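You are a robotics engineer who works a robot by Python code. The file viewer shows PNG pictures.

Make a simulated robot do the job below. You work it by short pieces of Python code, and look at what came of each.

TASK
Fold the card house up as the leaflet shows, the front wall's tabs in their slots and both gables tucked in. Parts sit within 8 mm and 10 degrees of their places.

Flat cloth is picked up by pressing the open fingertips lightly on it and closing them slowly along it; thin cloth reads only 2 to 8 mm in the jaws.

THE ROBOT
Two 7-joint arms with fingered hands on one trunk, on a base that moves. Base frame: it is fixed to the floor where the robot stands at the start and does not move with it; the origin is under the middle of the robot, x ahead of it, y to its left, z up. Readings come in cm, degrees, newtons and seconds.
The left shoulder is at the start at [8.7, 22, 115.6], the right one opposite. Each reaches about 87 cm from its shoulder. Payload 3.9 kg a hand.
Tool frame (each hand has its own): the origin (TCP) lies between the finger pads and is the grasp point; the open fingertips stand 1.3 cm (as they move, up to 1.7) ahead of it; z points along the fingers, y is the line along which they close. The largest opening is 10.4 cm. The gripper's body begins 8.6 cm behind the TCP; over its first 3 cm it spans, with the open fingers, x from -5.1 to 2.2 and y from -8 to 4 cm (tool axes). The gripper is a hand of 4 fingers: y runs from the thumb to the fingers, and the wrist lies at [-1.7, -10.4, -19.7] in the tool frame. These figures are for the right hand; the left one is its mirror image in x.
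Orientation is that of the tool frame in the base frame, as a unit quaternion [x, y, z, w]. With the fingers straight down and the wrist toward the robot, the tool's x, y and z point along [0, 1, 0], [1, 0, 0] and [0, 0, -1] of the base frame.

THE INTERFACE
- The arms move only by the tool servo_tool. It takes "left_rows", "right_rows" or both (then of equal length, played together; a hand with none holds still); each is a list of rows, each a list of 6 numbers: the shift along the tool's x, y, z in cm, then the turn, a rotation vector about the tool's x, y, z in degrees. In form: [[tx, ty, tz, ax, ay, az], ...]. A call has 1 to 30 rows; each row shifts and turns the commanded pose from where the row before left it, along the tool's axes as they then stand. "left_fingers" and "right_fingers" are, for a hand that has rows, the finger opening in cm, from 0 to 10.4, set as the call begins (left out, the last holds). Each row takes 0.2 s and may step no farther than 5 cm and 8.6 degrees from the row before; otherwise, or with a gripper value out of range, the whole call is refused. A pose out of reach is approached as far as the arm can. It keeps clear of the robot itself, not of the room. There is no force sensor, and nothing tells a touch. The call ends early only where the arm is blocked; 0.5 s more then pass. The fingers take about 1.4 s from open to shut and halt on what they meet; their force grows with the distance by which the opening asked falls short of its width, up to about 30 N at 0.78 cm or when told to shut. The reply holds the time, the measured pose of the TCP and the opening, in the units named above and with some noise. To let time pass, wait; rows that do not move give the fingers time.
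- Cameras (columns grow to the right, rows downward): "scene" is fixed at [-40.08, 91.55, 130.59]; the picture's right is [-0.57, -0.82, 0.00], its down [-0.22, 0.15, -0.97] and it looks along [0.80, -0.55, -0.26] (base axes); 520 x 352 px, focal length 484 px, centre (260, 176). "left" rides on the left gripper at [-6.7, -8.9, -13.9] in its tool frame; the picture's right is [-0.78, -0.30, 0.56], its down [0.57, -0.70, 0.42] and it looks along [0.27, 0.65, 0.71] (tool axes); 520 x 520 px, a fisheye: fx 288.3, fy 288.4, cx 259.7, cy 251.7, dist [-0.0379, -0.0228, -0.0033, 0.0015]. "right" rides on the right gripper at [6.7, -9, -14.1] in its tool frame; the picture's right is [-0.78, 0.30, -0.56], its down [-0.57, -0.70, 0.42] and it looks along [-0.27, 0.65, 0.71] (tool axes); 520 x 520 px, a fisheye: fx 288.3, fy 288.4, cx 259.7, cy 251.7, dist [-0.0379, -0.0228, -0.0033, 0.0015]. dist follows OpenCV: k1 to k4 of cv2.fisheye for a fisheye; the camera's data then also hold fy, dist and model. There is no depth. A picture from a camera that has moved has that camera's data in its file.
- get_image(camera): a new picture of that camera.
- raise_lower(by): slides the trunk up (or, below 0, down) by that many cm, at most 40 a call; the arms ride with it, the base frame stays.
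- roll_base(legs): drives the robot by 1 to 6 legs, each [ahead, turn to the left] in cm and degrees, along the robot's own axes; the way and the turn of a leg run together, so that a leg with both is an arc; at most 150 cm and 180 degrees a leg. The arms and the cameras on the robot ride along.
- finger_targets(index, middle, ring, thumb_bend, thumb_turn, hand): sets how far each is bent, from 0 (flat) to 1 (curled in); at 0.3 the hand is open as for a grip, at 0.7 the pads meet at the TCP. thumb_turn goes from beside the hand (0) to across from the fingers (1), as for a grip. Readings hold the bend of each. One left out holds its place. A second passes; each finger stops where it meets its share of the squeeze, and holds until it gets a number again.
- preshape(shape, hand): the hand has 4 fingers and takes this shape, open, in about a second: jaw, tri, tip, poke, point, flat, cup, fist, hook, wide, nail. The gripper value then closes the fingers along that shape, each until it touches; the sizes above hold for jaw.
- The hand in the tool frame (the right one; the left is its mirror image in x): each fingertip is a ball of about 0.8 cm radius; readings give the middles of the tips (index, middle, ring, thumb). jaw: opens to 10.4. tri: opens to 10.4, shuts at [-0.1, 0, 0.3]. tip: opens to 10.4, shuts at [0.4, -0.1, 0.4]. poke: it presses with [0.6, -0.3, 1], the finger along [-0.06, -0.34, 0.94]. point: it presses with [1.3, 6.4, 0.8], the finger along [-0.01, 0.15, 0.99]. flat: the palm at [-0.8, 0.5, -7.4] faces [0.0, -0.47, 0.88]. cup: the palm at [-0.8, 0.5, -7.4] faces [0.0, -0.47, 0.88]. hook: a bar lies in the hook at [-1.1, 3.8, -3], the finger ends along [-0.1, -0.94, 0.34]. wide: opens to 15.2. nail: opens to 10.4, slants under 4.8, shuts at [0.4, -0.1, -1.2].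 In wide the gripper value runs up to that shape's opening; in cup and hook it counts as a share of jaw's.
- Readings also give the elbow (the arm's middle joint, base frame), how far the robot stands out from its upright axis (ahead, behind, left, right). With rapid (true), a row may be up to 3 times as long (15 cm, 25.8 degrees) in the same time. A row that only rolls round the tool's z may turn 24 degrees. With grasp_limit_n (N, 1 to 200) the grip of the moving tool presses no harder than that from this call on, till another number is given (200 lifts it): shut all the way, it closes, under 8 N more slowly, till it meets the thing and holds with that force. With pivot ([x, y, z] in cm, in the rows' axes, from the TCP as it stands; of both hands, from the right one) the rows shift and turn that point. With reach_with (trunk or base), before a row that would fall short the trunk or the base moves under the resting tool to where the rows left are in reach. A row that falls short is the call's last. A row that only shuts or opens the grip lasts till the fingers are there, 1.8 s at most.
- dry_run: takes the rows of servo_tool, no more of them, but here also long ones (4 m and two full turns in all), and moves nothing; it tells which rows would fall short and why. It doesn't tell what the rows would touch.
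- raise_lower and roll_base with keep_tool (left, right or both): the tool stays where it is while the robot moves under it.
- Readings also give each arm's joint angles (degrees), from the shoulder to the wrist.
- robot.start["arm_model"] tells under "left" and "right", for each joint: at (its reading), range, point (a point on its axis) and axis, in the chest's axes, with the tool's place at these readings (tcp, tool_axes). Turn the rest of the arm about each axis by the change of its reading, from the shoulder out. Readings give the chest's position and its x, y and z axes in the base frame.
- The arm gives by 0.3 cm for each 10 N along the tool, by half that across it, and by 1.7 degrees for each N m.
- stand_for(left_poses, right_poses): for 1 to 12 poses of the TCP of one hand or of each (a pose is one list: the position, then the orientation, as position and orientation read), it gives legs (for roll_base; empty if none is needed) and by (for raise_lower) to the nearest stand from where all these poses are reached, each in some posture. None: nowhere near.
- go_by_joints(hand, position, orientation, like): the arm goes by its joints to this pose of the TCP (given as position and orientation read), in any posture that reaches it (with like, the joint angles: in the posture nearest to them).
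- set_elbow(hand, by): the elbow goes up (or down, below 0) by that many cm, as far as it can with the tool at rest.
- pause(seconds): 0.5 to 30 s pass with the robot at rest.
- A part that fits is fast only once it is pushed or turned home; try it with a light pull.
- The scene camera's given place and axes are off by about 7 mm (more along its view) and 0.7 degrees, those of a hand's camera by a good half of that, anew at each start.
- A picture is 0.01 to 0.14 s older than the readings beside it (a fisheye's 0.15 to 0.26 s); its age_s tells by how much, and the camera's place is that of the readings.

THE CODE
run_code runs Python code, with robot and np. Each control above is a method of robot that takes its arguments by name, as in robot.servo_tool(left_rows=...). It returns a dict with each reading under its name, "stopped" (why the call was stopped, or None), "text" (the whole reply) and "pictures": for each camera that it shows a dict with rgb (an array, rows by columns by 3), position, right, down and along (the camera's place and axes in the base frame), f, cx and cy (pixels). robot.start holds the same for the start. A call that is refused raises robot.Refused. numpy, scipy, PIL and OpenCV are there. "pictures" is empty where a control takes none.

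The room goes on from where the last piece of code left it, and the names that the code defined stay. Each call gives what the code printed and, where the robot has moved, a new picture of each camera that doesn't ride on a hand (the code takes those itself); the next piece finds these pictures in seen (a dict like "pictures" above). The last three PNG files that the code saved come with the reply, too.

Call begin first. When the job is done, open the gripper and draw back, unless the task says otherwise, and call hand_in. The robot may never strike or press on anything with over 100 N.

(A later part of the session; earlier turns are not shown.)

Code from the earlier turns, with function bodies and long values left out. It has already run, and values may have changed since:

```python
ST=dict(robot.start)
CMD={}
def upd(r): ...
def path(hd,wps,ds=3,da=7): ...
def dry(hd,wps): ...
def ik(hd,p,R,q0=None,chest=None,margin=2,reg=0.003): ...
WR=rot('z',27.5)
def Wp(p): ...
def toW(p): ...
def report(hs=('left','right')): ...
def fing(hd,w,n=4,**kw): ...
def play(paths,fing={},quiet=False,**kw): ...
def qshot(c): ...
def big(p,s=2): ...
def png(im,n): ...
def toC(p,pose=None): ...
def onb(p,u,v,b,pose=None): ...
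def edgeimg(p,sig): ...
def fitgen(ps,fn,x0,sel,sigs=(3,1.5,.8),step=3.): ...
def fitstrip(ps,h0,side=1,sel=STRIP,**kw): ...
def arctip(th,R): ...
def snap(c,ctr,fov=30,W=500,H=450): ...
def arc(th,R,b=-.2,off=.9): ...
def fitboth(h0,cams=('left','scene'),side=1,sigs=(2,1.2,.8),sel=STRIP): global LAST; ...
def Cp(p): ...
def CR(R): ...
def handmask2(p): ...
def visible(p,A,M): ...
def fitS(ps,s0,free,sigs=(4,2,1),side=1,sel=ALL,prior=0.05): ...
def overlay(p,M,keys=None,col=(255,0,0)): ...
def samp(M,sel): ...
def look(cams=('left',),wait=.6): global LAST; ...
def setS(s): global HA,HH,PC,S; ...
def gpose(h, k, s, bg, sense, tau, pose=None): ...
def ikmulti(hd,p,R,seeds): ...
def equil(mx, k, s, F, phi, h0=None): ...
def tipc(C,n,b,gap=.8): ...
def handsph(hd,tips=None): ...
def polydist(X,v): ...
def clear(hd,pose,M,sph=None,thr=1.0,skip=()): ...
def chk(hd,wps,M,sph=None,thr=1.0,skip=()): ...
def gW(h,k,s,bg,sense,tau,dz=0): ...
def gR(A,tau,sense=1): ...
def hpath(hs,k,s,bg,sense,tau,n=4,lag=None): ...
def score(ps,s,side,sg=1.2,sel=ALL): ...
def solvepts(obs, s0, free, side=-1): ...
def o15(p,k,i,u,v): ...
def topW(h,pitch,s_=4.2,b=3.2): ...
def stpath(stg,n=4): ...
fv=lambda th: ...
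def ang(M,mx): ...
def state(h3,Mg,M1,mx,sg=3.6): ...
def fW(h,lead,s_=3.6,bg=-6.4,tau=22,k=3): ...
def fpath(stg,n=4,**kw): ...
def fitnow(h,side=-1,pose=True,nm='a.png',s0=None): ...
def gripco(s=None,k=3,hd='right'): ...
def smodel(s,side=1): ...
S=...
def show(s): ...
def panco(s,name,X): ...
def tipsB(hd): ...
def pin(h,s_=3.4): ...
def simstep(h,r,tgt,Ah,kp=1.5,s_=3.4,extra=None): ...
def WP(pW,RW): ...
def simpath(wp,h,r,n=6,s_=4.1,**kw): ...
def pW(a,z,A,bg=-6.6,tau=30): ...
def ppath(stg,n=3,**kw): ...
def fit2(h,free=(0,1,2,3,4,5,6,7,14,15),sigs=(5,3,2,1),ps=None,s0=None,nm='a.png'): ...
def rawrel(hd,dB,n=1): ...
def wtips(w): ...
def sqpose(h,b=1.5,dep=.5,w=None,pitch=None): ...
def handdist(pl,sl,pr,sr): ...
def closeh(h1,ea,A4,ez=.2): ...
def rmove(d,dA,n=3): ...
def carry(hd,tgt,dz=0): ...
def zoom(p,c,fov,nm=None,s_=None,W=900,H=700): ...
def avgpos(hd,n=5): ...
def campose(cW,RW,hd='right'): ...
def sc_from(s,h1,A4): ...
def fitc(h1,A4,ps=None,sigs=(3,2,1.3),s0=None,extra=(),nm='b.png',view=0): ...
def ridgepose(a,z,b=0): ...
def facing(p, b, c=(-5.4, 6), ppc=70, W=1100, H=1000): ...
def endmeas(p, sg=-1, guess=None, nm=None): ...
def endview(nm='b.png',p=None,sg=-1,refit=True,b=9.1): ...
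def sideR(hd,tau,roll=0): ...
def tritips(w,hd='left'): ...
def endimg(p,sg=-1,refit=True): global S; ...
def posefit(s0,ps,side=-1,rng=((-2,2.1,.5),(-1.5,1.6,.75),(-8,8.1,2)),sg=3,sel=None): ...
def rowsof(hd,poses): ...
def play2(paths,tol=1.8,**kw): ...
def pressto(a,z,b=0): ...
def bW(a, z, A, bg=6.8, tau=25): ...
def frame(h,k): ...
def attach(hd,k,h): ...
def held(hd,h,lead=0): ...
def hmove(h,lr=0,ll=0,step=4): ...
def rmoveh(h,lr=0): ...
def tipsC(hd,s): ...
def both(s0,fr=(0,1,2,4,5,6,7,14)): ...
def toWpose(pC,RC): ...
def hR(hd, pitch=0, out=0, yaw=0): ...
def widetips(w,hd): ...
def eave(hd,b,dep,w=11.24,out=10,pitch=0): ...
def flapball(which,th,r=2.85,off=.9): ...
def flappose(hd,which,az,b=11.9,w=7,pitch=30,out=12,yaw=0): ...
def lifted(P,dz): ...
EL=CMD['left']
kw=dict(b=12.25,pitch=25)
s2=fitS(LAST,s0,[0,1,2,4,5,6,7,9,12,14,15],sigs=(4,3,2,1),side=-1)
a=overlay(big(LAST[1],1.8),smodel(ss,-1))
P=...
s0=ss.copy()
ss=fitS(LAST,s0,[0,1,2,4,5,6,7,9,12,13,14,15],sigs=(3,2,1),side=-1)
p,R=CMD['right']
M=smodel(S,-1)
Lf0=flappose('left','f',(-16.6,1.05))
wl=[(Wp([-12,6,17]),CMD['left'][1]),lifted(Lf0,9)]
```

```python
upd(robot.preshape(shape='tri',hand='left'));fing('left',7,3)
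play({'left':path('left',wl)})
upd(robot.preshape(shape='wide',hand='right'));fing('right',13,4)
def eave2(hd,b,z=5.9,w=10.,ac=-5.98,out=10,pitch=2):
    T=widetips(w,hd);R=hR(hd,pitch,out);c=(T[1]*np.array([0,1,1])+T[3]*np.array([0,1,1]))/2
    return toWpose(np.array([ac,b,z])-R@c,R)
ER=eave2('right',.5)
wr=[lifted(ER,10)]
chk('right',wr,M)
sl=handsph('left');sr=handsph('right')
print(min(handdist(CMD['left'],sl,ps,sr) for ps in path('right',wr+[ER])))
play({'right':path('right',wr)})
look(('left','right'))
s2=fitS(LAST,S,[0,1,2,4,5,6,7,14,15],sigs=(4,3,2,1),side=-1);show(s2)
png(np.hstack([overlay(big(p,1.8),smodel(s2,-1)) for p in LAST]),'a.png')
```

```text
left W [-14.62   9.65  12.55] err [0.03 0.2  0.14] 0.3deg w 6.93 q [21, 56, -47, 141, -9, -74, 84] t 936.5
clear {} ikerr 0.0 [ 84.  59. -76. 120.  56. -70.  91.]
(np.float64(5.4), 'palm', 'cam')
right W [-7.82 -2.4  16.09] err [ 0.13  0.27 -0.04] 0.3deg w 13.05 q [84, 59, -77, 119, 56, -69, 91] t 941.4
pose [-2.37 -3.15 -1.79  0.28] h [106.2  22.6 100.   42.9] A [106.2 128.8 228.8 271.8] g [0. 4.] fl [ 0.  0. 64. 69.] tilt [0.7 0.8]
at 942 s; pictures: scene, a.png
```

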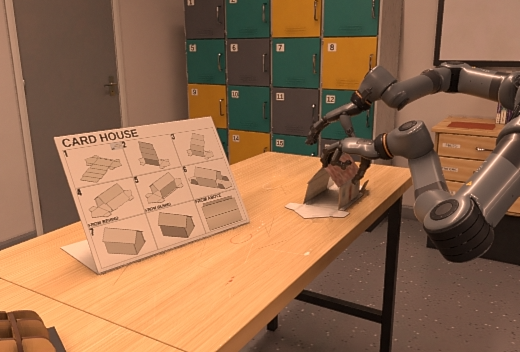

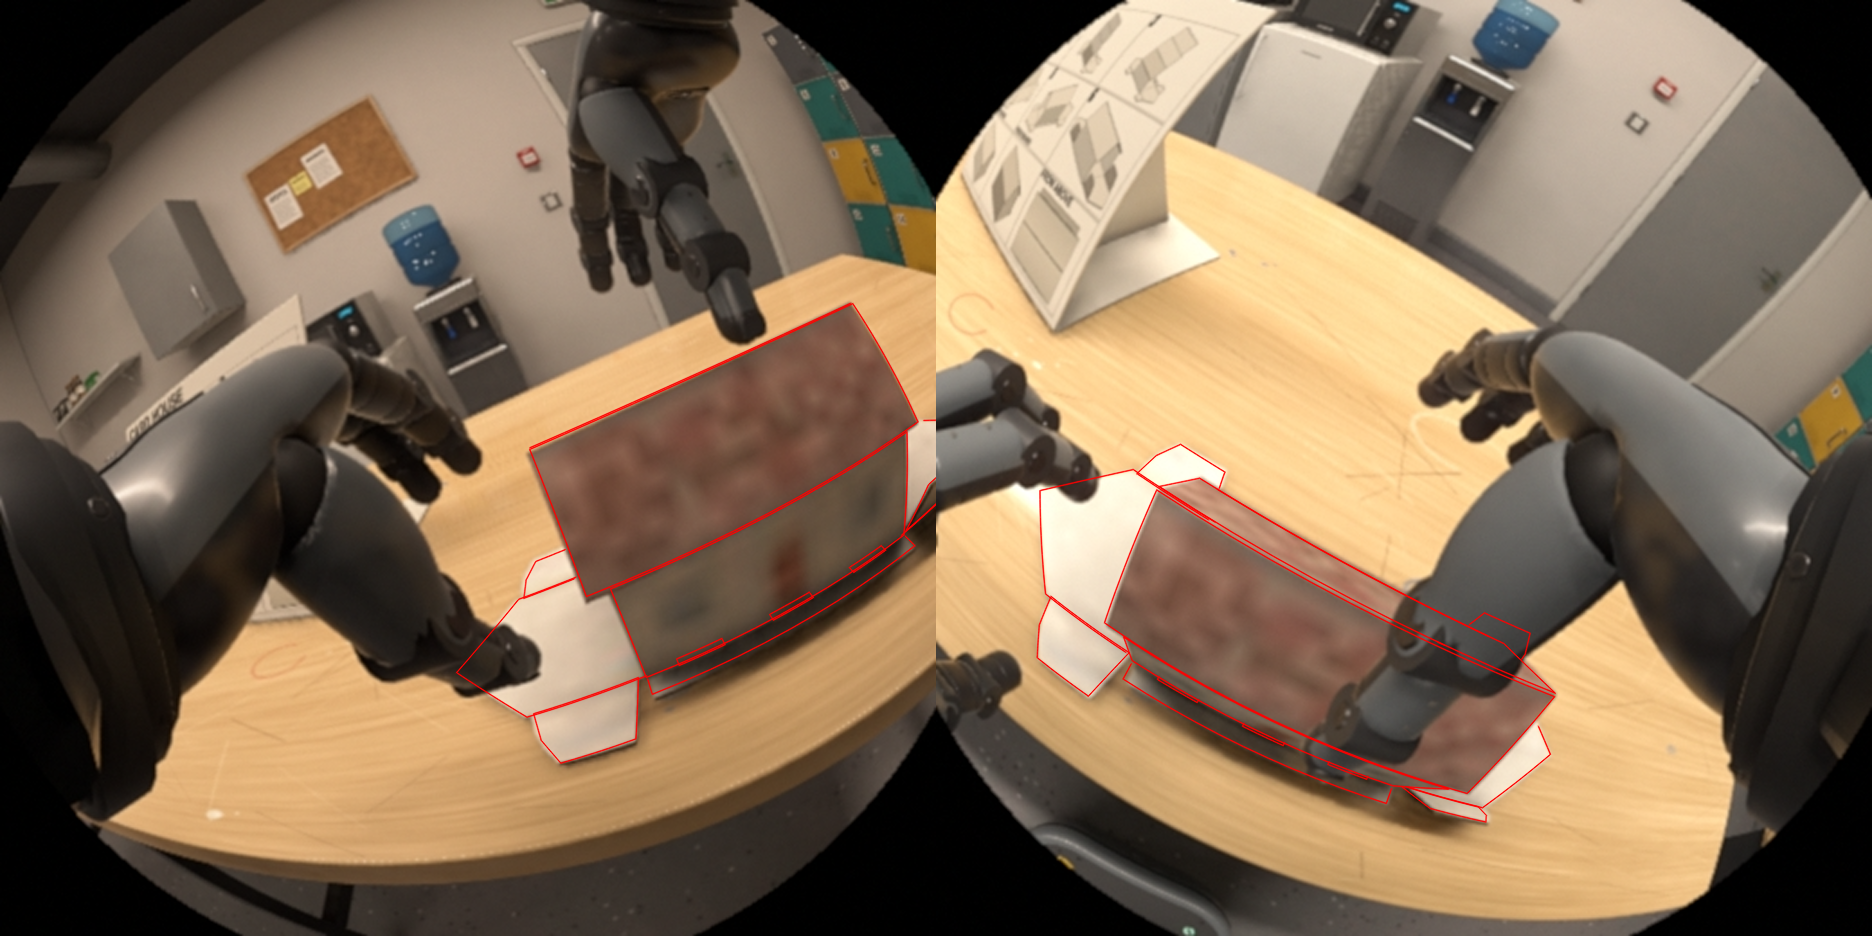

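```python
s2[14:]=0;setS(s2)
ER=eave2('right',.5,z=5.85,ac=-6.15,w=9.8)
play({'right':path('right',[lifted(ER,4),ER],ds=2)})
fing('right',11.2,3);fing('right',8.8,7,grasp_limit_n=6);report(['right']);print(np.round(tipsC('right',S),2).tolist())
Lf0=flappose('left','f',(-16.6,1.05))
play({'left':path('left',[Lf0],ds=1.5)})
play({'right':path('right',[lifted(ER,2.7)],ds=.5)})
print(np.round(tipsC('left',S),2).tolist())
look(('left','right'))
s0=S.copy();s0[3]+=2.4
s2=fitS(LAST,s0,[0,1,2,3,8,14,15],sigs=(4,3,2,1),side=-1);show(s2)
png(np.hstack([overlay(big(p,1.8),smodel(s2,-1)) for p in LAST]),'a.png')
M2=smodel(s2,1);print(np.round([toC(toW(p)) for p in M2['flapLf']],2).tolist())
```

```text
pose [-2.37 -3.15 -1.79  0.28] h [106.2  22.6 100.   42.9] A [106.2 128.8 228.8 271.8] g [0. 4.] fl [ 0.  0. 64. 69.] tilt [0. 0.]
right W [-8.46 -2.26  6.11] err [ 0.06  0.25 -0.  ] 0.3deg w 13.05 q [76, 55, -84, 118, 41, -64, 98] t 943.6
right W [-8.48 -2.41  6.17] err [0.04 0.1  0.06] 0.5deg w 9.53 q [76, 55, -84, 118, 42, -64, 98] t 947.2
[[-0.57, 1.76, 6.14], [-0.52, -0.53, 5.86], [-0.58, -2.81, 5.74], [-11.97, 0.58, 5.82]]
left W [-14.91   9.75   3.49] err [0.01 0.09 0.08] 0.2deg w 6.93 q [13, 55, -53, 132, -24, -62, 91] t 949.1
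right W [-8.46 -2.27  8.71] err [ 0.06  0.24 -0.1 ] 0.3deg w 9.52 q [78, 56, -82, 119, 45, -66, 96] t 950.6
[[-8.94, 11.8, 5.42], [-8.9, 13.94, 4.97], [-16.21, 16.37, 7.08], [-16.49, 12.08, 1.09]]
pose [-2.12 -3.14 -2.52  2.85] h [106.2  22.6 100.   42.9] A [106.2 128.8 228.8 271.8] g [-1.  4.] fl [ 0.  0. 64. 69.] tilt [-0.5  0.8]
[[-10.21, 9.15, 2.6], [-14.03, 10.1, 2.57], [-13.98, 13.9, 2.59], [-12.14, 14.78, 2.6], [-10.14, 15.05, 2.62]]
at 951 s; pictures: scene, a.png
```

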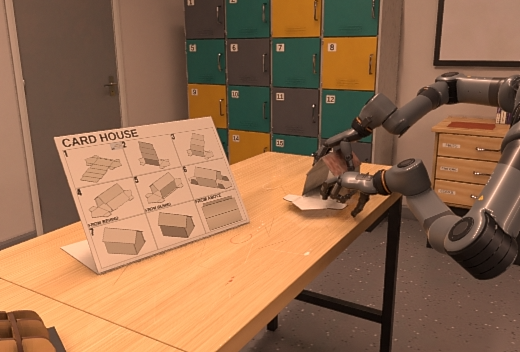

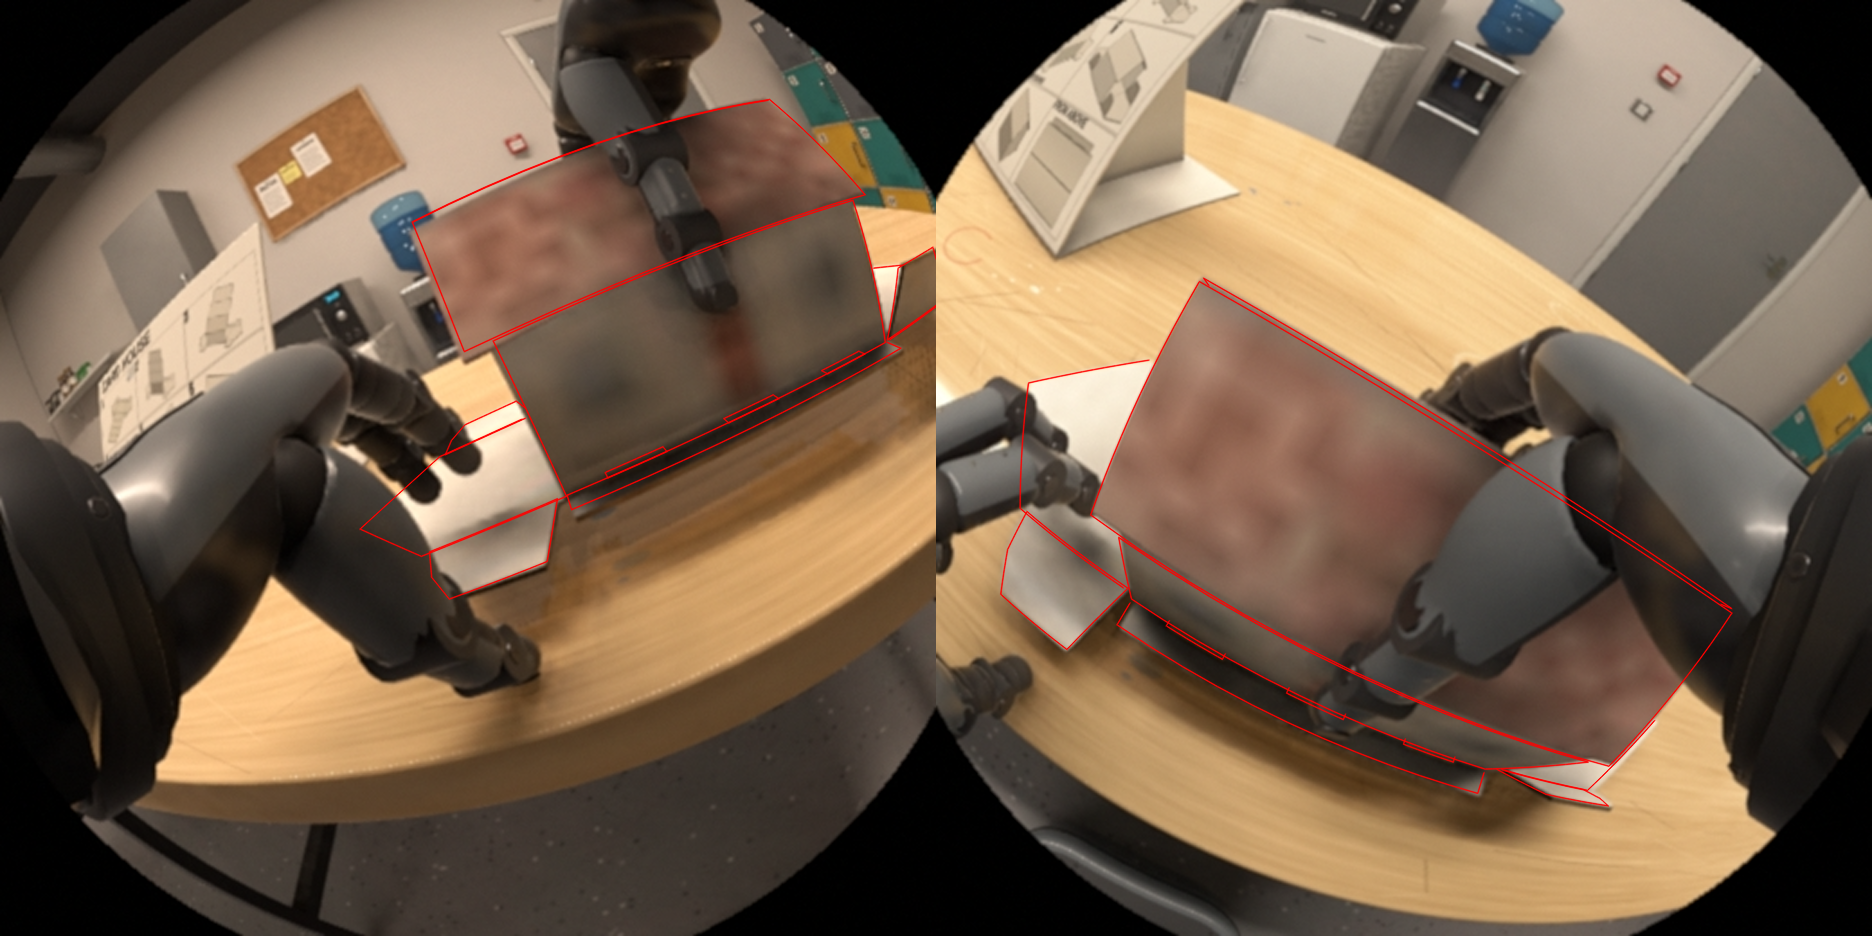

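```python
play({'left':path('left',[flappose('left','f',(-13.3,1.05))],ds=.7)})
play({'right':path('right',[lifted(ER,-.15)],ds=.5)})
report(['left']);print(np.round(tipsC('left',S),2).tolist())
look(('left','right'))
s0=S.copy();s0[:3]=s2[:3];s0[11]=33;s0[8]=5
s2=fitS(LAST,s0,[0,1,2,4,5,6,7,8,11,14,15],sigs=(3,2,1),side=-1);show(s2)
png(np.hstack([overlay(big(p,1.8),smodel(s2,-1)) for p in LAST]),'a.png')
```

```text
left W [-11.65   9.61   3.44] err [-0.02  0.06  0.03] 0.3deg w 6.93 q [18, 53, -52, 127, -20, -60, 91] t 952.7
right W [-8.56 -1.95  6.35] err [-0.03  0.56  0.39] 0.4deg w 9.53 q [75, 55, -84, 118, 41, -65, 98] t 954.4
left W [-11.77   9.68   3.44] err [-0.14  0.12  0.03] 0.1deg w 7.17 q [18, 53, -52, 126, -20, -60, 91] t 954.4
[[-5.86, 11.8, 5.42], [-5.82, 13.95, 4.98], [-13.14, 16.37, 7.08], [-13.37, 12.01, 1.01]]
pose [-2.09 -2.83 -3.89  0.28] h [107.5  19.6  98.9  48.5] A [107.5 127.1 226.  274.5] g [5. 4.] fl [ 0. 35. 64. 69.] tilt [-0.4  0.7]
at 955 s; pictures: scene, a.png
```

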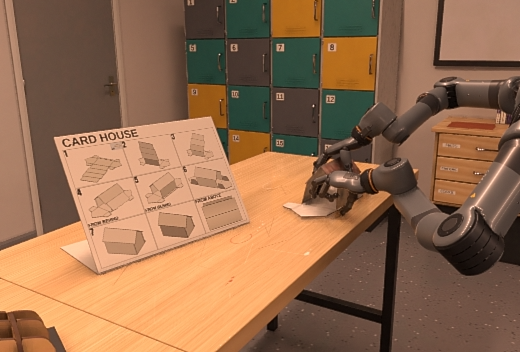

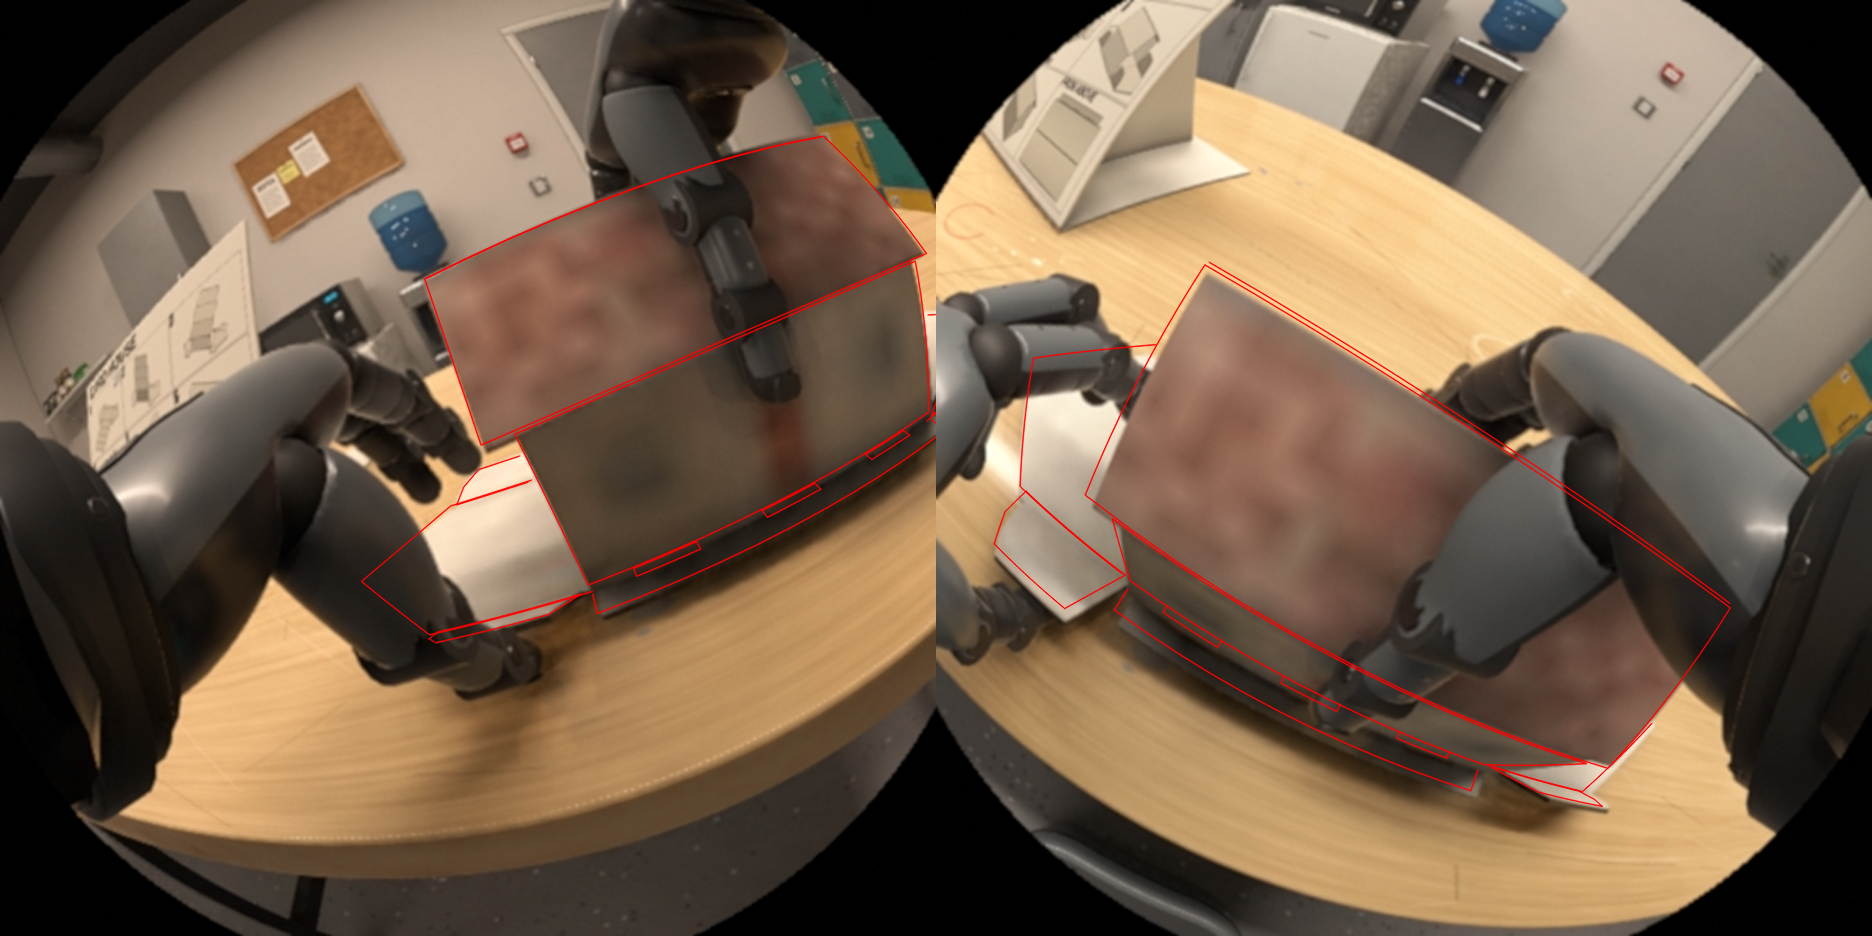

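```python
s2[14:]=0;s2[:3]=[-2.15,-2.88,-3.6];setS(s2)
P=[flappose('left','f',flapball('f',t),b=11.8) for t in (40,50,60,70,80,90,96,100)]
play({'left':path('left',P,ds=.5)})
report(['right']);print(np.round(tipsC('left',S),2).tolist())
look(('left','right'))
s0=S.copy();s0[11]=100
ss=fitS(LAST,s0,[0,1,2,8,11,14,15],sigs=(3,2,1),side=-1);show(ss)
png(np.hstack([overlay(big(p,1.8),smodel(ss,-1)) for p in LAST]),'b.png')
P=[flappose('left','f',flapball('f',t),b=11.8) for t in (90,75,60,48)]+[flappose('left','f',(-15.5,2.5))]
play({'left':path('left',P,ds=.7)})
look(('left','right'))
s0=ss.copy();s0[11]=68
ss=fitS(LAST,s0,[0,1,2,4,5,6,7,8,11,14,15],sigs=(3,2,1),side=-1);show(ss)
png(np.hstack([overlay(big(p,1.8),smodel(ss,-1)) for p in LAST]),'a.png')
```

```text
pose [-2.15 -2.88 -3.6   0.28] h [107.5  19.6  98.9  48.5] A [107.5 127.1 226.  274.5] g [5. 4.] fl [ 0. 35. 64. 69.] tilt [0. 0.]
left W [-8.69  9.95  5.61] err [-0.01  0.08  0.12] 0.4deg w 7.05 q [22, 54, -50, 124, -13, -58, 87] t 958.3
right W [-8.31 -2.2   6.13] err [0.21 0.31 0.17] 0.2deg w 9.18 q [75, 55, -84, 118, 40, -65, 98] t 958.3
[[-3.41, 11.65, 7.61], [-3.36, 13.79, 7.16], [-10.68, 16.25, 9.23], [-10.93, 11.85, 3.2]]
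pose [-2.28 -2.98 -3.57  0.28] h [107.5  19.6  98.9  48.5] A [107.5 127.1 226.  274.5] g [5. 4.] fl [  0. 106.  64.  69.] tilt [0.5 0.2]
left W [-13.23  10.39   4.83] err [-0.03  0.14 -0.03] 0.4deg w 6.79 q [15, 57, -50, 131, -18, -59, 90] t 961.6
pose [-2.16 -2.95 -3.57  0.28] h [103.5  26.4  93.7  52.1] A [103.5 129.9 223.6 275.8] g [4. 4.] fl [ 0. 67. 64. 69.] tilt [-0.5  0.2]
at 962 s; pictures: scene, b.png, a.png
```

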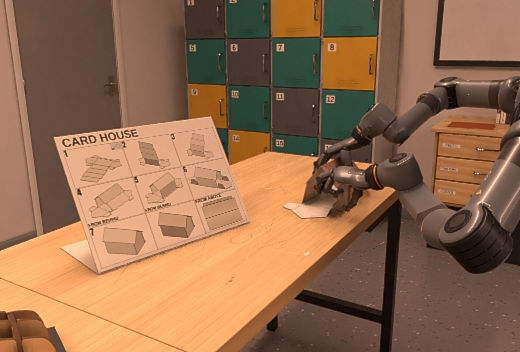

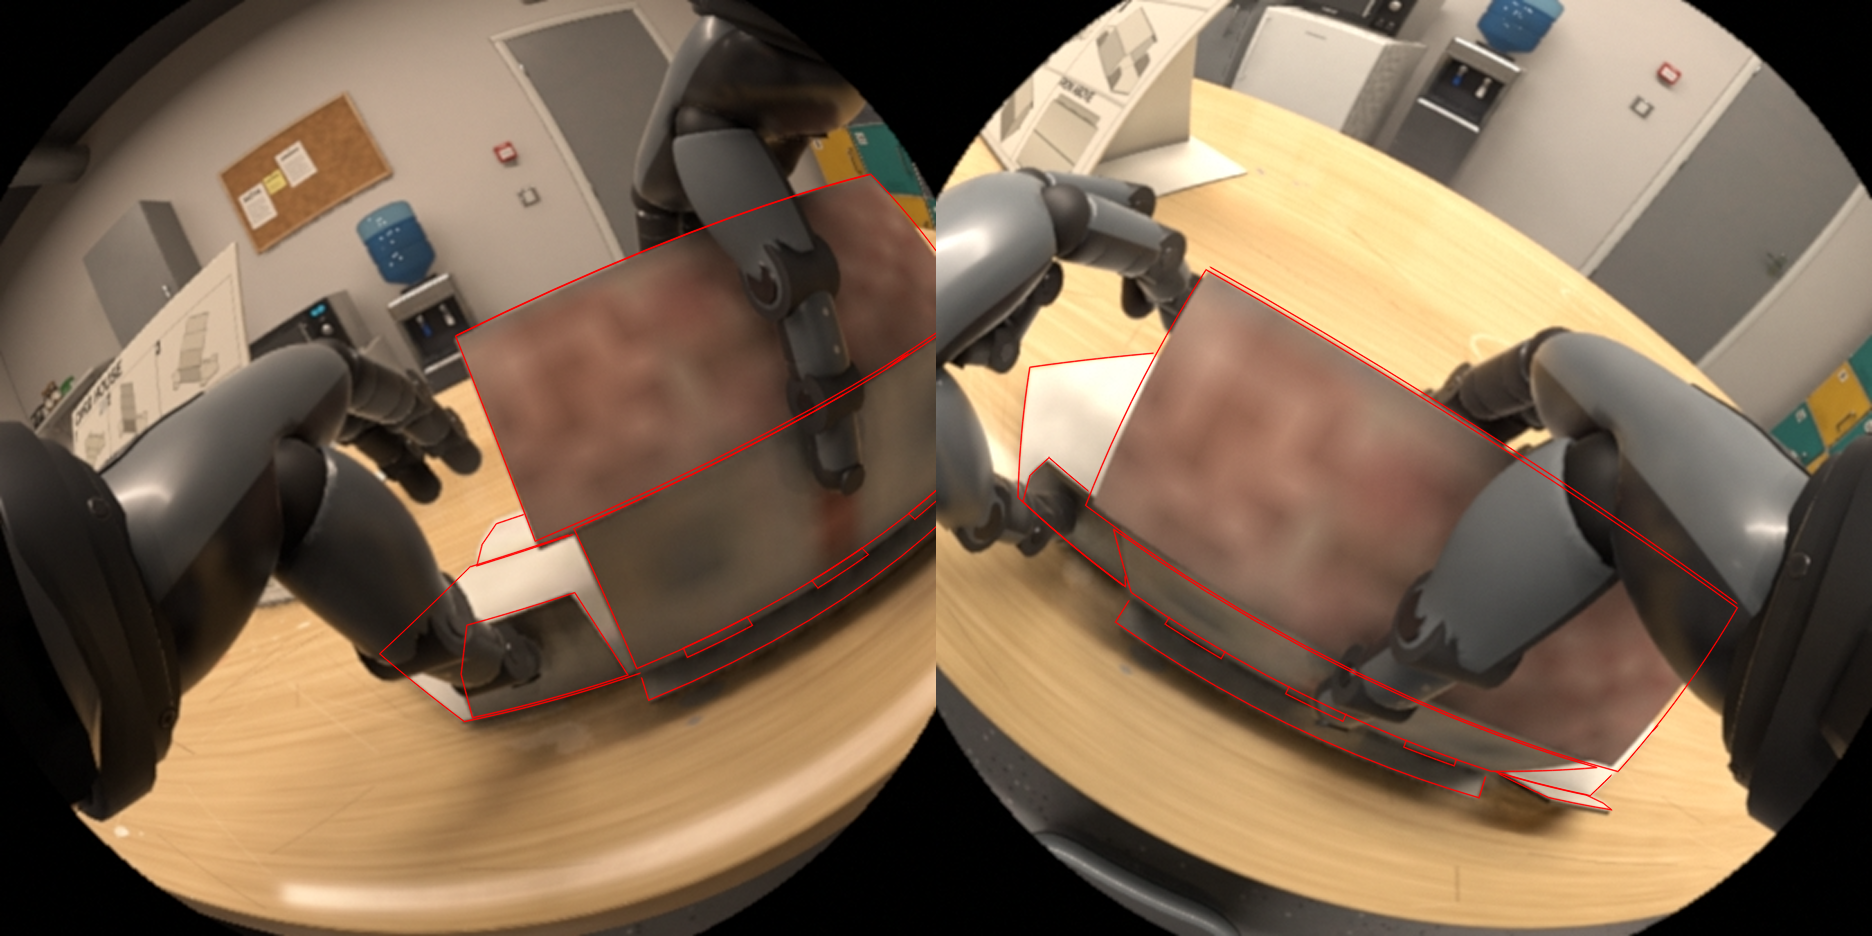

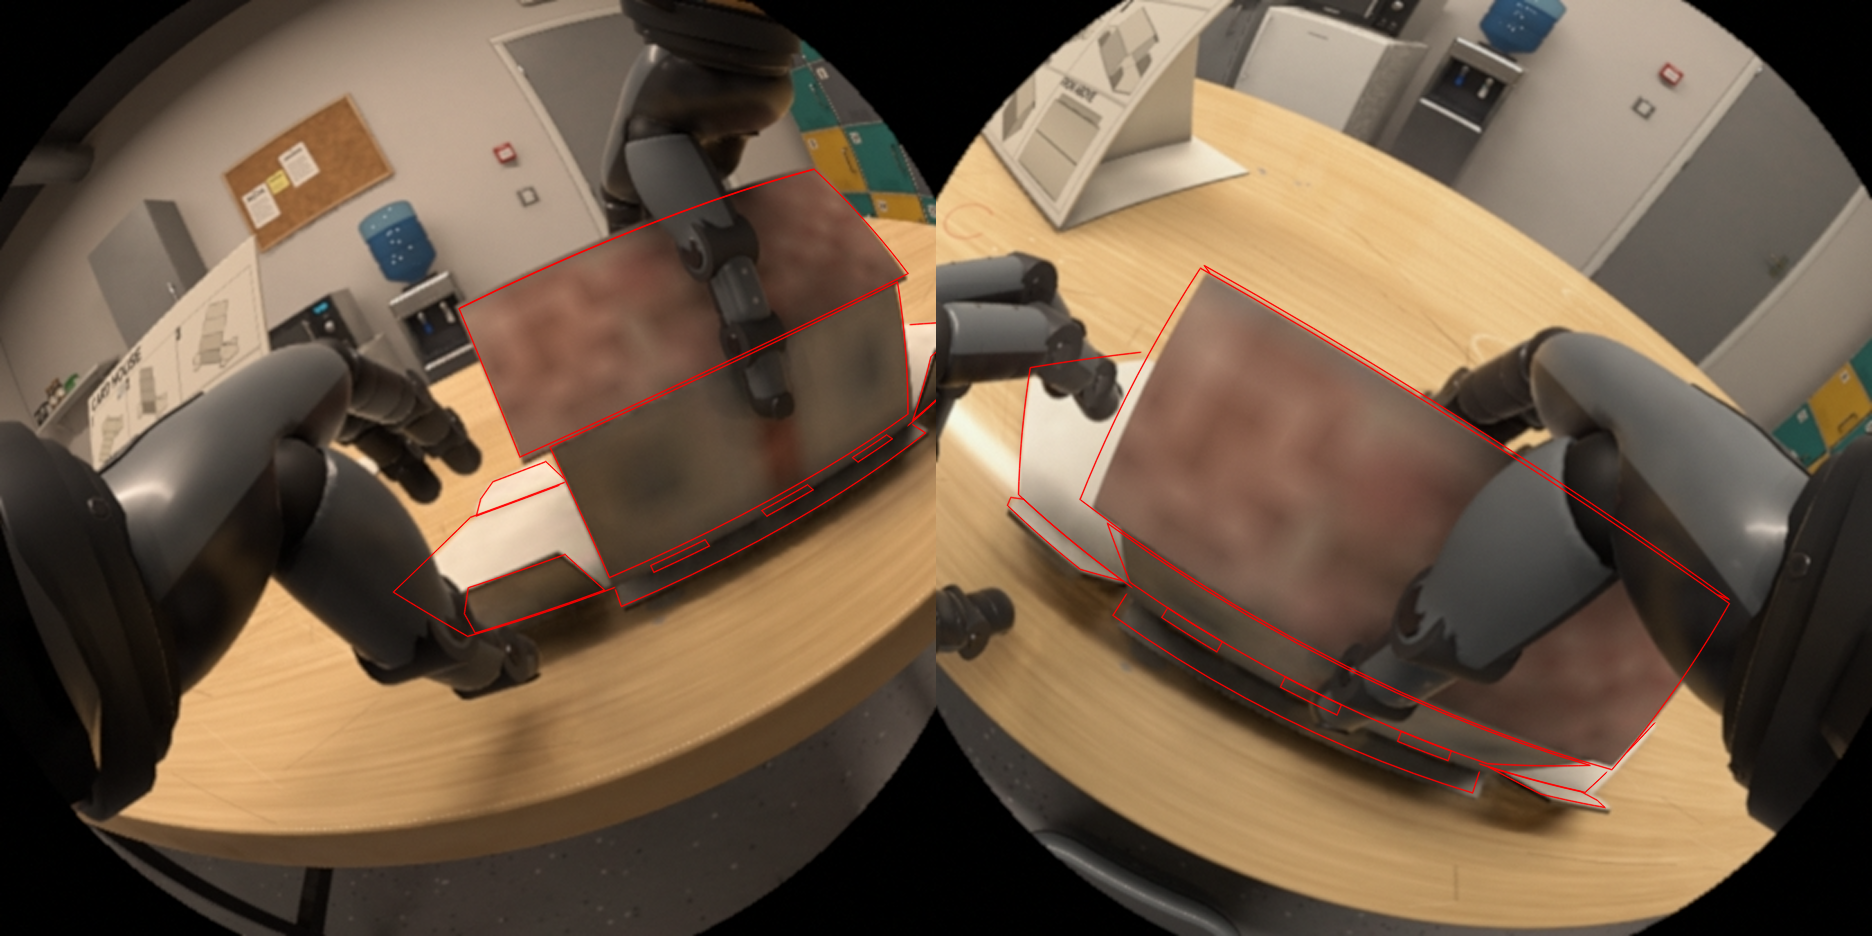

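```python
ss[14:]=0;ss[:3]=[-2.22,-2.96,-3.57];ss[4:8]=np.cumsum([105,24,99,44]);setS(ss)
kw=dict(b=12.0,pitch=25)
B0=flappose('left','b',(6.0,1.15),**kw)
p,R=CMD['left']
wps=[(p+WR@[0,2,6],R),(Wp([-6,13,13]),WR@hR('left',0,15)),lifted(B0,6),B0]
M=smodel(S,-1);M['leaf']=np.array([Wp(v) for v in ([4,26.4,0],[12,24,27],[20,60,27],[12,62,0])])
chk('left',wps,M,thr=6,skip=[k for k in M if k!='leaf']);chk('left',wps,M);dry('left',wps+[flappose('left','b',flapball('b',100),**kw)])
sl=handsph('left');sr=handsph('right')
print(min(handdist(ps,sl,lifted(ER,dz),sr) for dz in (0,2.7) for ps in path('left',wps+[flappose('left','b',flapball('b',100),**kw)])))
q=ST['left_joint angles']
for ps in path('left',wps+[flappose('left','b',flapball('b',100),**kw)],ds=5,da=15):
    q,e=ik('left',*ps,q);print(q.round(),round(e,2))
```

```text
pose [-2.22 -2.96 -3.57  0.28] h [105.  24.  99.  44.] A [105. 129. 228. 272.] g [4. 4.] fl [ 0. 67. 64. 69.] tilt [0. 0.]
clear {'thumb-table': 3.9, 'thumbtip-table': 2.6, 'indextip-table': 0.6, 'middletip-table': 0.2, 'index-table': 1.7, 'middle-table': 1.3, 'ring-table': 3.8} ikerr 0.0 [ 62.  34. -47.  70.  68. -81.  38.]
clear {'indextip-table': 0.6, 'middletip-table': 0.2} ikerr 0.0 [ 62.  34. -47.  70.  68. -81.  38.]
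every row is in reach
left fingertips at the last pose, as now bent (base frame): [[63.4, 8.6, 88.5], [62.6, 10.6, 88.0], [59.3, 12.9, 94.8], [55.5, 7.2, 92.0]]
(np.float64(4.3), 'cam', 'cam')
[ 17.  60. -47. 135. -13. -61.  88.] 0.0
[ 18.  64. -44. 138.  -7. -63.  87.] 0.0
[ 31.  63. -39. 132.  26. -67.  76.] 0.0
[ 43.  58. -37. 118.  51. -75.  64.] 0.0
[ 55.  48. -41.  99.  62. -81.  53.] 0.0
[ 66.  35. -45.  72.  70. -87.  39.] 0.0
[ 64.  35. -46.  71.  69. -84.  39.] 0.0
[ 62.  34. -47.  70.  67. -81.  38.] 0.0
[ 58.  38. -45.  81.  67. -84.  43.] 0.0
[ 55.  42. -44.  91.  67. -86.  47.] 0.0
at 962 s; pictures: scene
```

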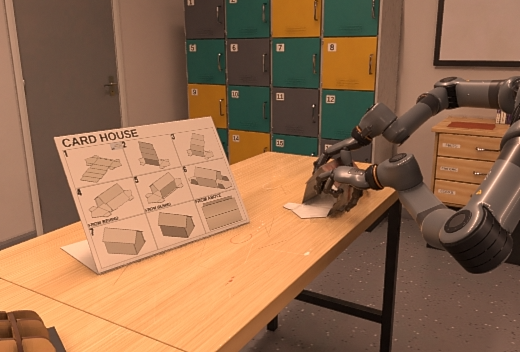

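```python
play({'left':path('left',wps)})
play({'right':path('right',[lifted(ER,2.7)],ds=.5)})
print(np.round(tipsC('left',S),2).tolist())
look(('left','right'))
s0=S.copy();s0[3]+=2.4
s2=fitS(LAST,s0,[0,1,2,3,4,5,6,7,8,14,15],sigs=(4,3,2,1),side=-1);show(s2)
png(np.hstack([overlay(big(p,1.8),smodel(s2,-1)) for p in LAST]),'a.png')
M2=smodel(s2,1);print(np.round([toC(toW(p)) for p in M2['flapLb']],2).tolist())
```

```text
left W [0.68 9.31 3.48] err [-0.2   0.02  0.21] 0.1deg w 6.79 q [64, 36, -52, 72, 71, -79, 40] t 965.6
right W [-8.4  -2.2   8.83] err [0.12 0.31 0.02] 0.4deg w 9.81 q [77, 56, -81, 119, 44, -66, 96] t 967.3
[[5.93, 10.82, 1.52], [5.96, 12.95, 1.04], [3.87, 16.41, 7.93], [-1.82, 12.77, 5.05]]
pose [-2.39 -3.22 -3.67  2.08] h [104.   30.9  94.8  44.5] A [104.  134.9 229.8 274.3] g [3. 4.] fl [ 0. 67. 64. 69.] tilt [ 1.7 -0.2]
[[-0.24, 8.72, 1.79], [3.59, 9.61, 1.71], [3.6, 13.41, 1.87], [1.78, 14.31, 1.96], [-0.22, 14.61, 2.04]]
at 968 s; pictures: scene, a.png
```

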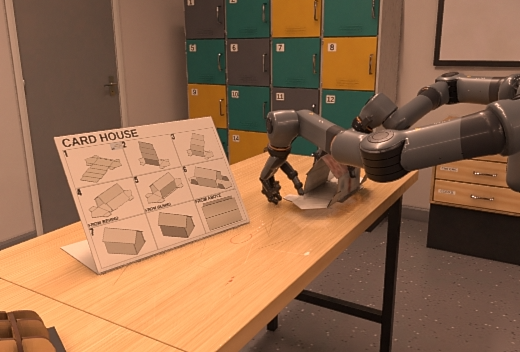

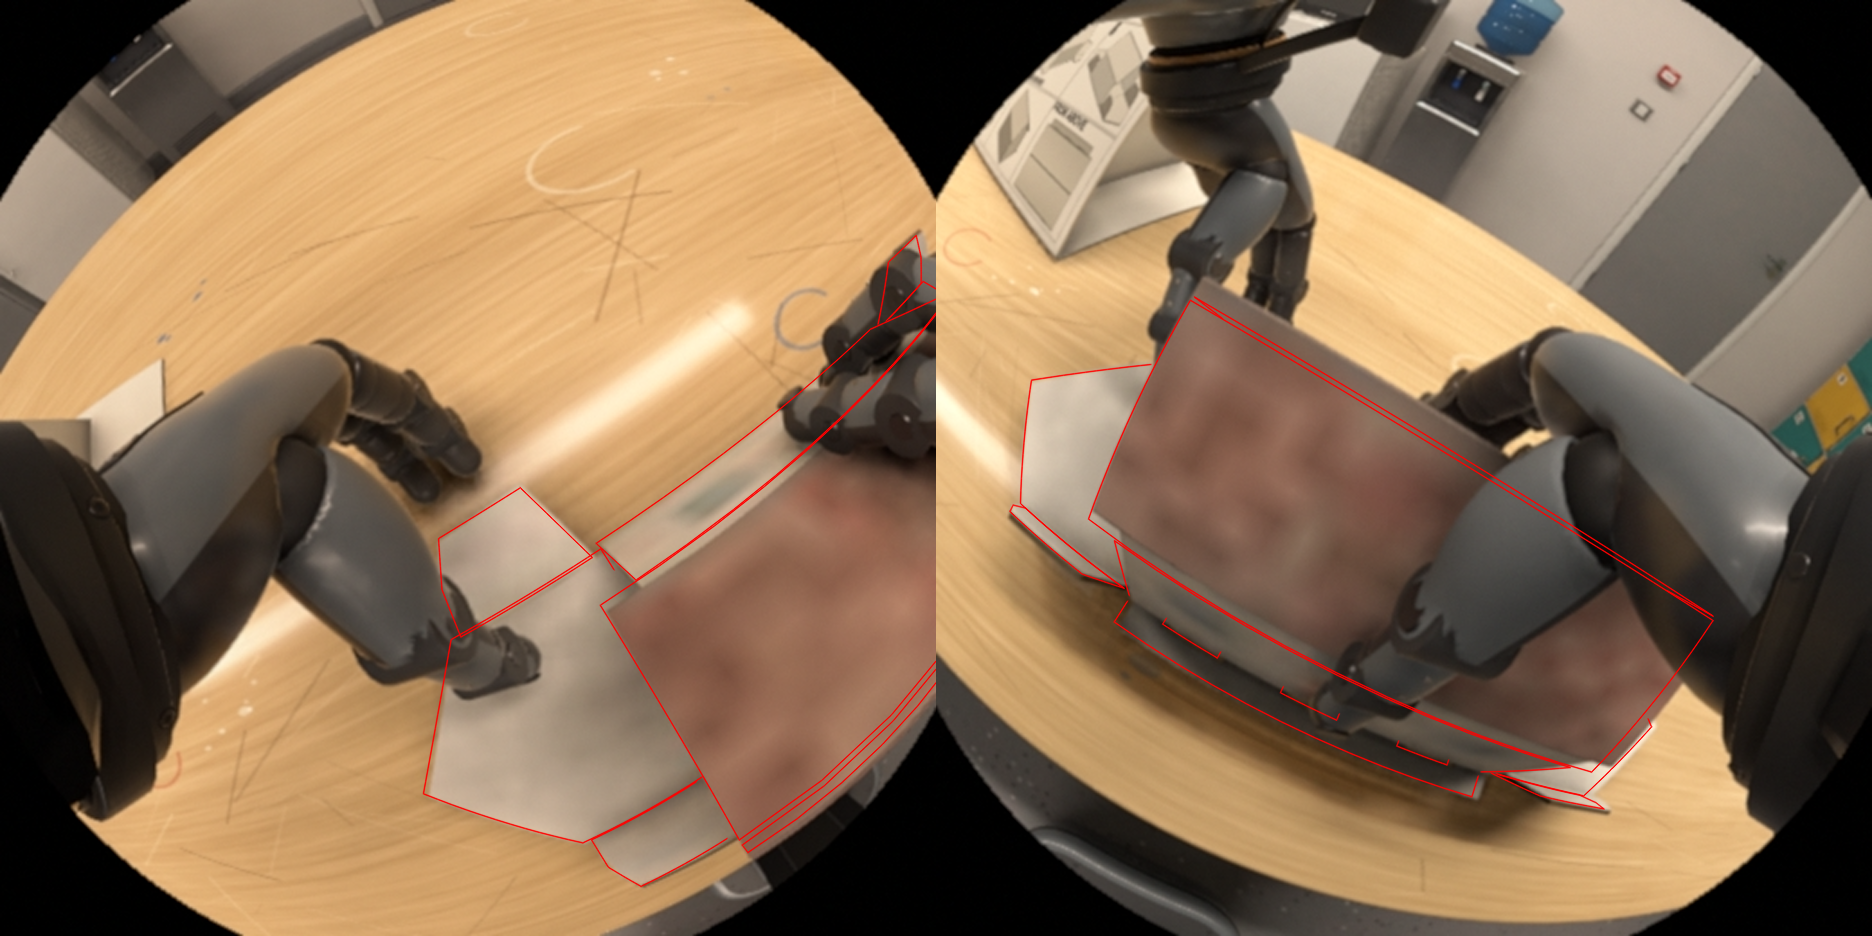

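```python
play({'right':path('right',[lifted(ER,3.0)],ds=.5)})
play({'left':path('left',[flappose('left','b',(4.3,1.05),**kw),flappose('left','b',(3.1,1.05),**kw)],ds=.5)})
play({'right':path('right',[lifted(ER,-.1)],ds=.5)})
report(['left']);print(np.round(tipsC('left',S),2).tolist())
look(('left','right'))
s0=S.copy();s0[10]=33;s0[8]=5
s2=fitS(LAST,s0,[0,1,2,4,5,6,7,8,10,14,15],sigs=(4,3,2,1),side=-1);show(s2)
png(np.hstack([overlay(big(p,1.8),smodel(s2,-1)) for p in LAST]),'a.png')
```

```text
right W [-8.42 -2.38  9.06] err [ 0.1   0.13 -0.05] 0.4deg w 9.61 q [77, 56, -82, 119, 44, -66, 96] t 968.8
left W [-2.03  9.49  3.35] err [-0.01  0.02  0.18] 0.1deg w 6.77 q [60, 41, -52, 82, 71, -79, 44] t 970.7
right W [-8.54 -2.26  6.34] err [-0.02  0.24  0.33] 0.4deg w 9.69 q [74, 54, -83, 118, 39, -65, 98] t 972.6
left W [-2.08  9.47  3.32] err [-0.07  0.    0.15] 0.2deg w 6.84 q [60, 41, -52, 82, 71, -79, 44] t 972.6
[[3.05, 10.89, 1.45], [3.11, 12.98, 0.92], [1.04, 16.43, 7.82], [-4.66, 12.8, 4.95]]
pose [-2.18 -3.03 -3.68  0.28] h [107.6  23.2  96.   52.6] A [107.6 130.8 226.8 279.4] g [3. 4.] fl [45. 67. 64. 69.] tilt [1.  0.3]
at 973 s; pictures: scene, a.png
```

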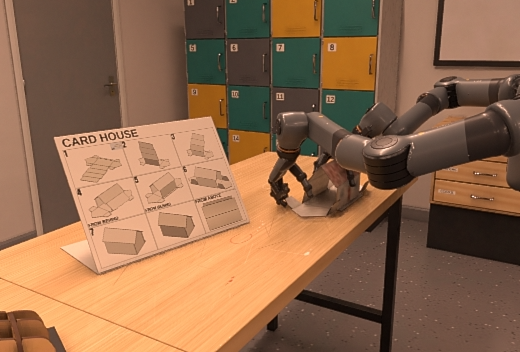

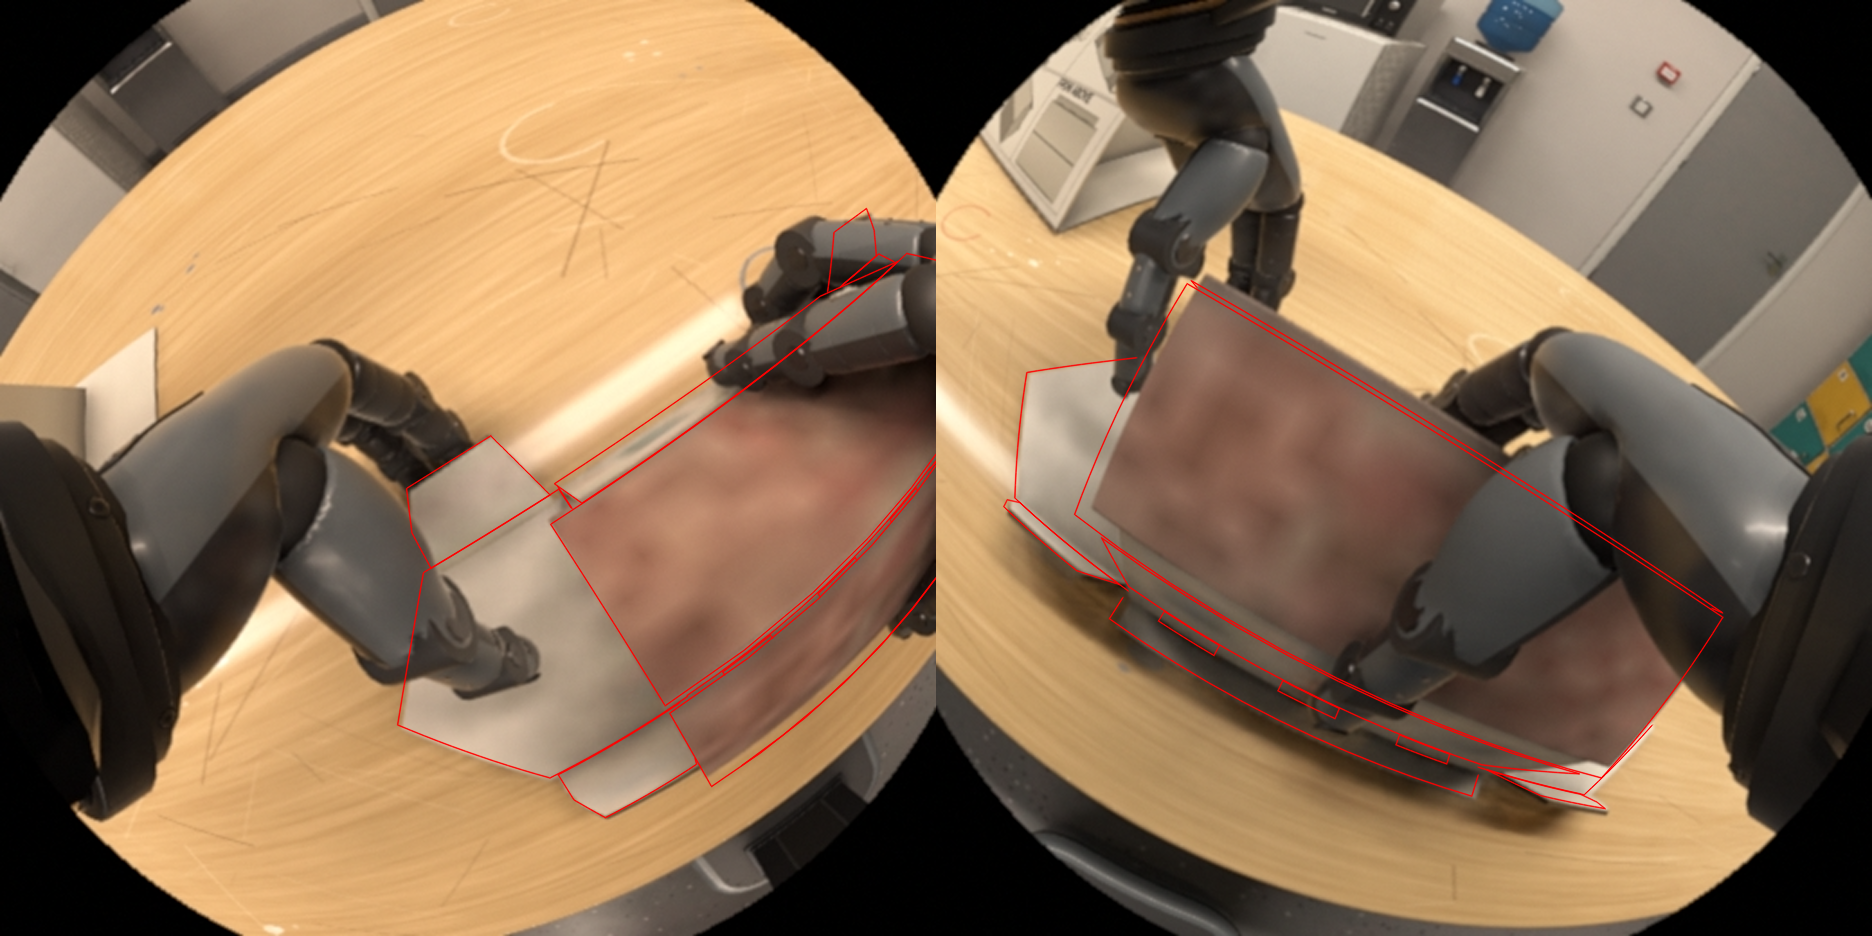

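```python
S[:3]=[-2.2,-3.05,-3.65];setS(S)
P=[flappose('left','b',flapball('b',t,r=2.7,off=.95),**kw) for t in (40,50,60,70,80,90,96,100)]
play({'left':path('left',P,ds=.5)})
report(['right']);print(np.round(tipsC('left',S),2).tolist())
look(('left','right'))
s0=S.copy();s0[10]=100;s0[8]=4
ss=fitS(LAST,s0,[0,1,2,8,10,14,15],sigs=(3,2,1),side=-1);show(ss)
a=overlay(big(LAST[0],1.8),smodel(ss,-1))
P=[flappose('left','b',flapball('b',t,r=2.75,off=.95),**kw) for t in (90,75,60,48)]+[flappose('left','b',(5,2.8),**kw)]
play({'left':path('left',P,ds=.7)})
look(('left','right'))
s0=ss.copy();s0[10]=68
ss=fitS(LAST,s0,[0,1,2,4,5,6,7,8,10,11,14,15],sigs=(3,2,1),side=-1);show(ss)
png(np.hstack([a,overlay(big(LAST[0],1.8),smodel(ss,-1))]),'a.png')
```

```text
pose [-2.2  -3.05 -3.65  0.28] h [105.  24.  99.  44.] A [105. 129. 228. 272.] g [4. 4.] fl [ 0. 67. 64. 69.] tilt [0. 0.]
left W [-4.79  9.57  5.39] err [-0.09  0.02  0.27] 0.3deg w 6.79 q [58, 45, -50, 91, 71, -82, 48] t 975.6
right W [-8.57 -2.26  6.32] err [-0.05  0.25  0.31] 0.4deg w 10.02 q [74, 54, -83, 118, 39, -65, 98] t 975.6
[[0.3, 10.91, 3.53], [0.36, 13.0, 2.99], [-1.73, 16.47, 9.88], [-7.41, 12.81, 7.01]]
pose [-2.31 -3.2  -3.55  0.28] h [105.  24.  99.  44.] A [105. 129. 228. 272.] g [1. 4.] fl [100.  67.  64.  69.] tilt [0.9 1.2]
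left W [-0.15  9.26  4.97] err [-0.07 -0.    0.05] 0.2deg w 6.87 q [64, 38, -51, 75, 72, -80, 41] t 979.7
pose [-2.27 -3.04 -3.23  0.28] h [106.5  20.8  98.9  46.5] A [106.5 127.3 226.2 272.8] g [1. 4.] fl [66. 70. 64. 69.] tilt [0.8 0.3]
at 980 s; pictures: scene, a.png
```

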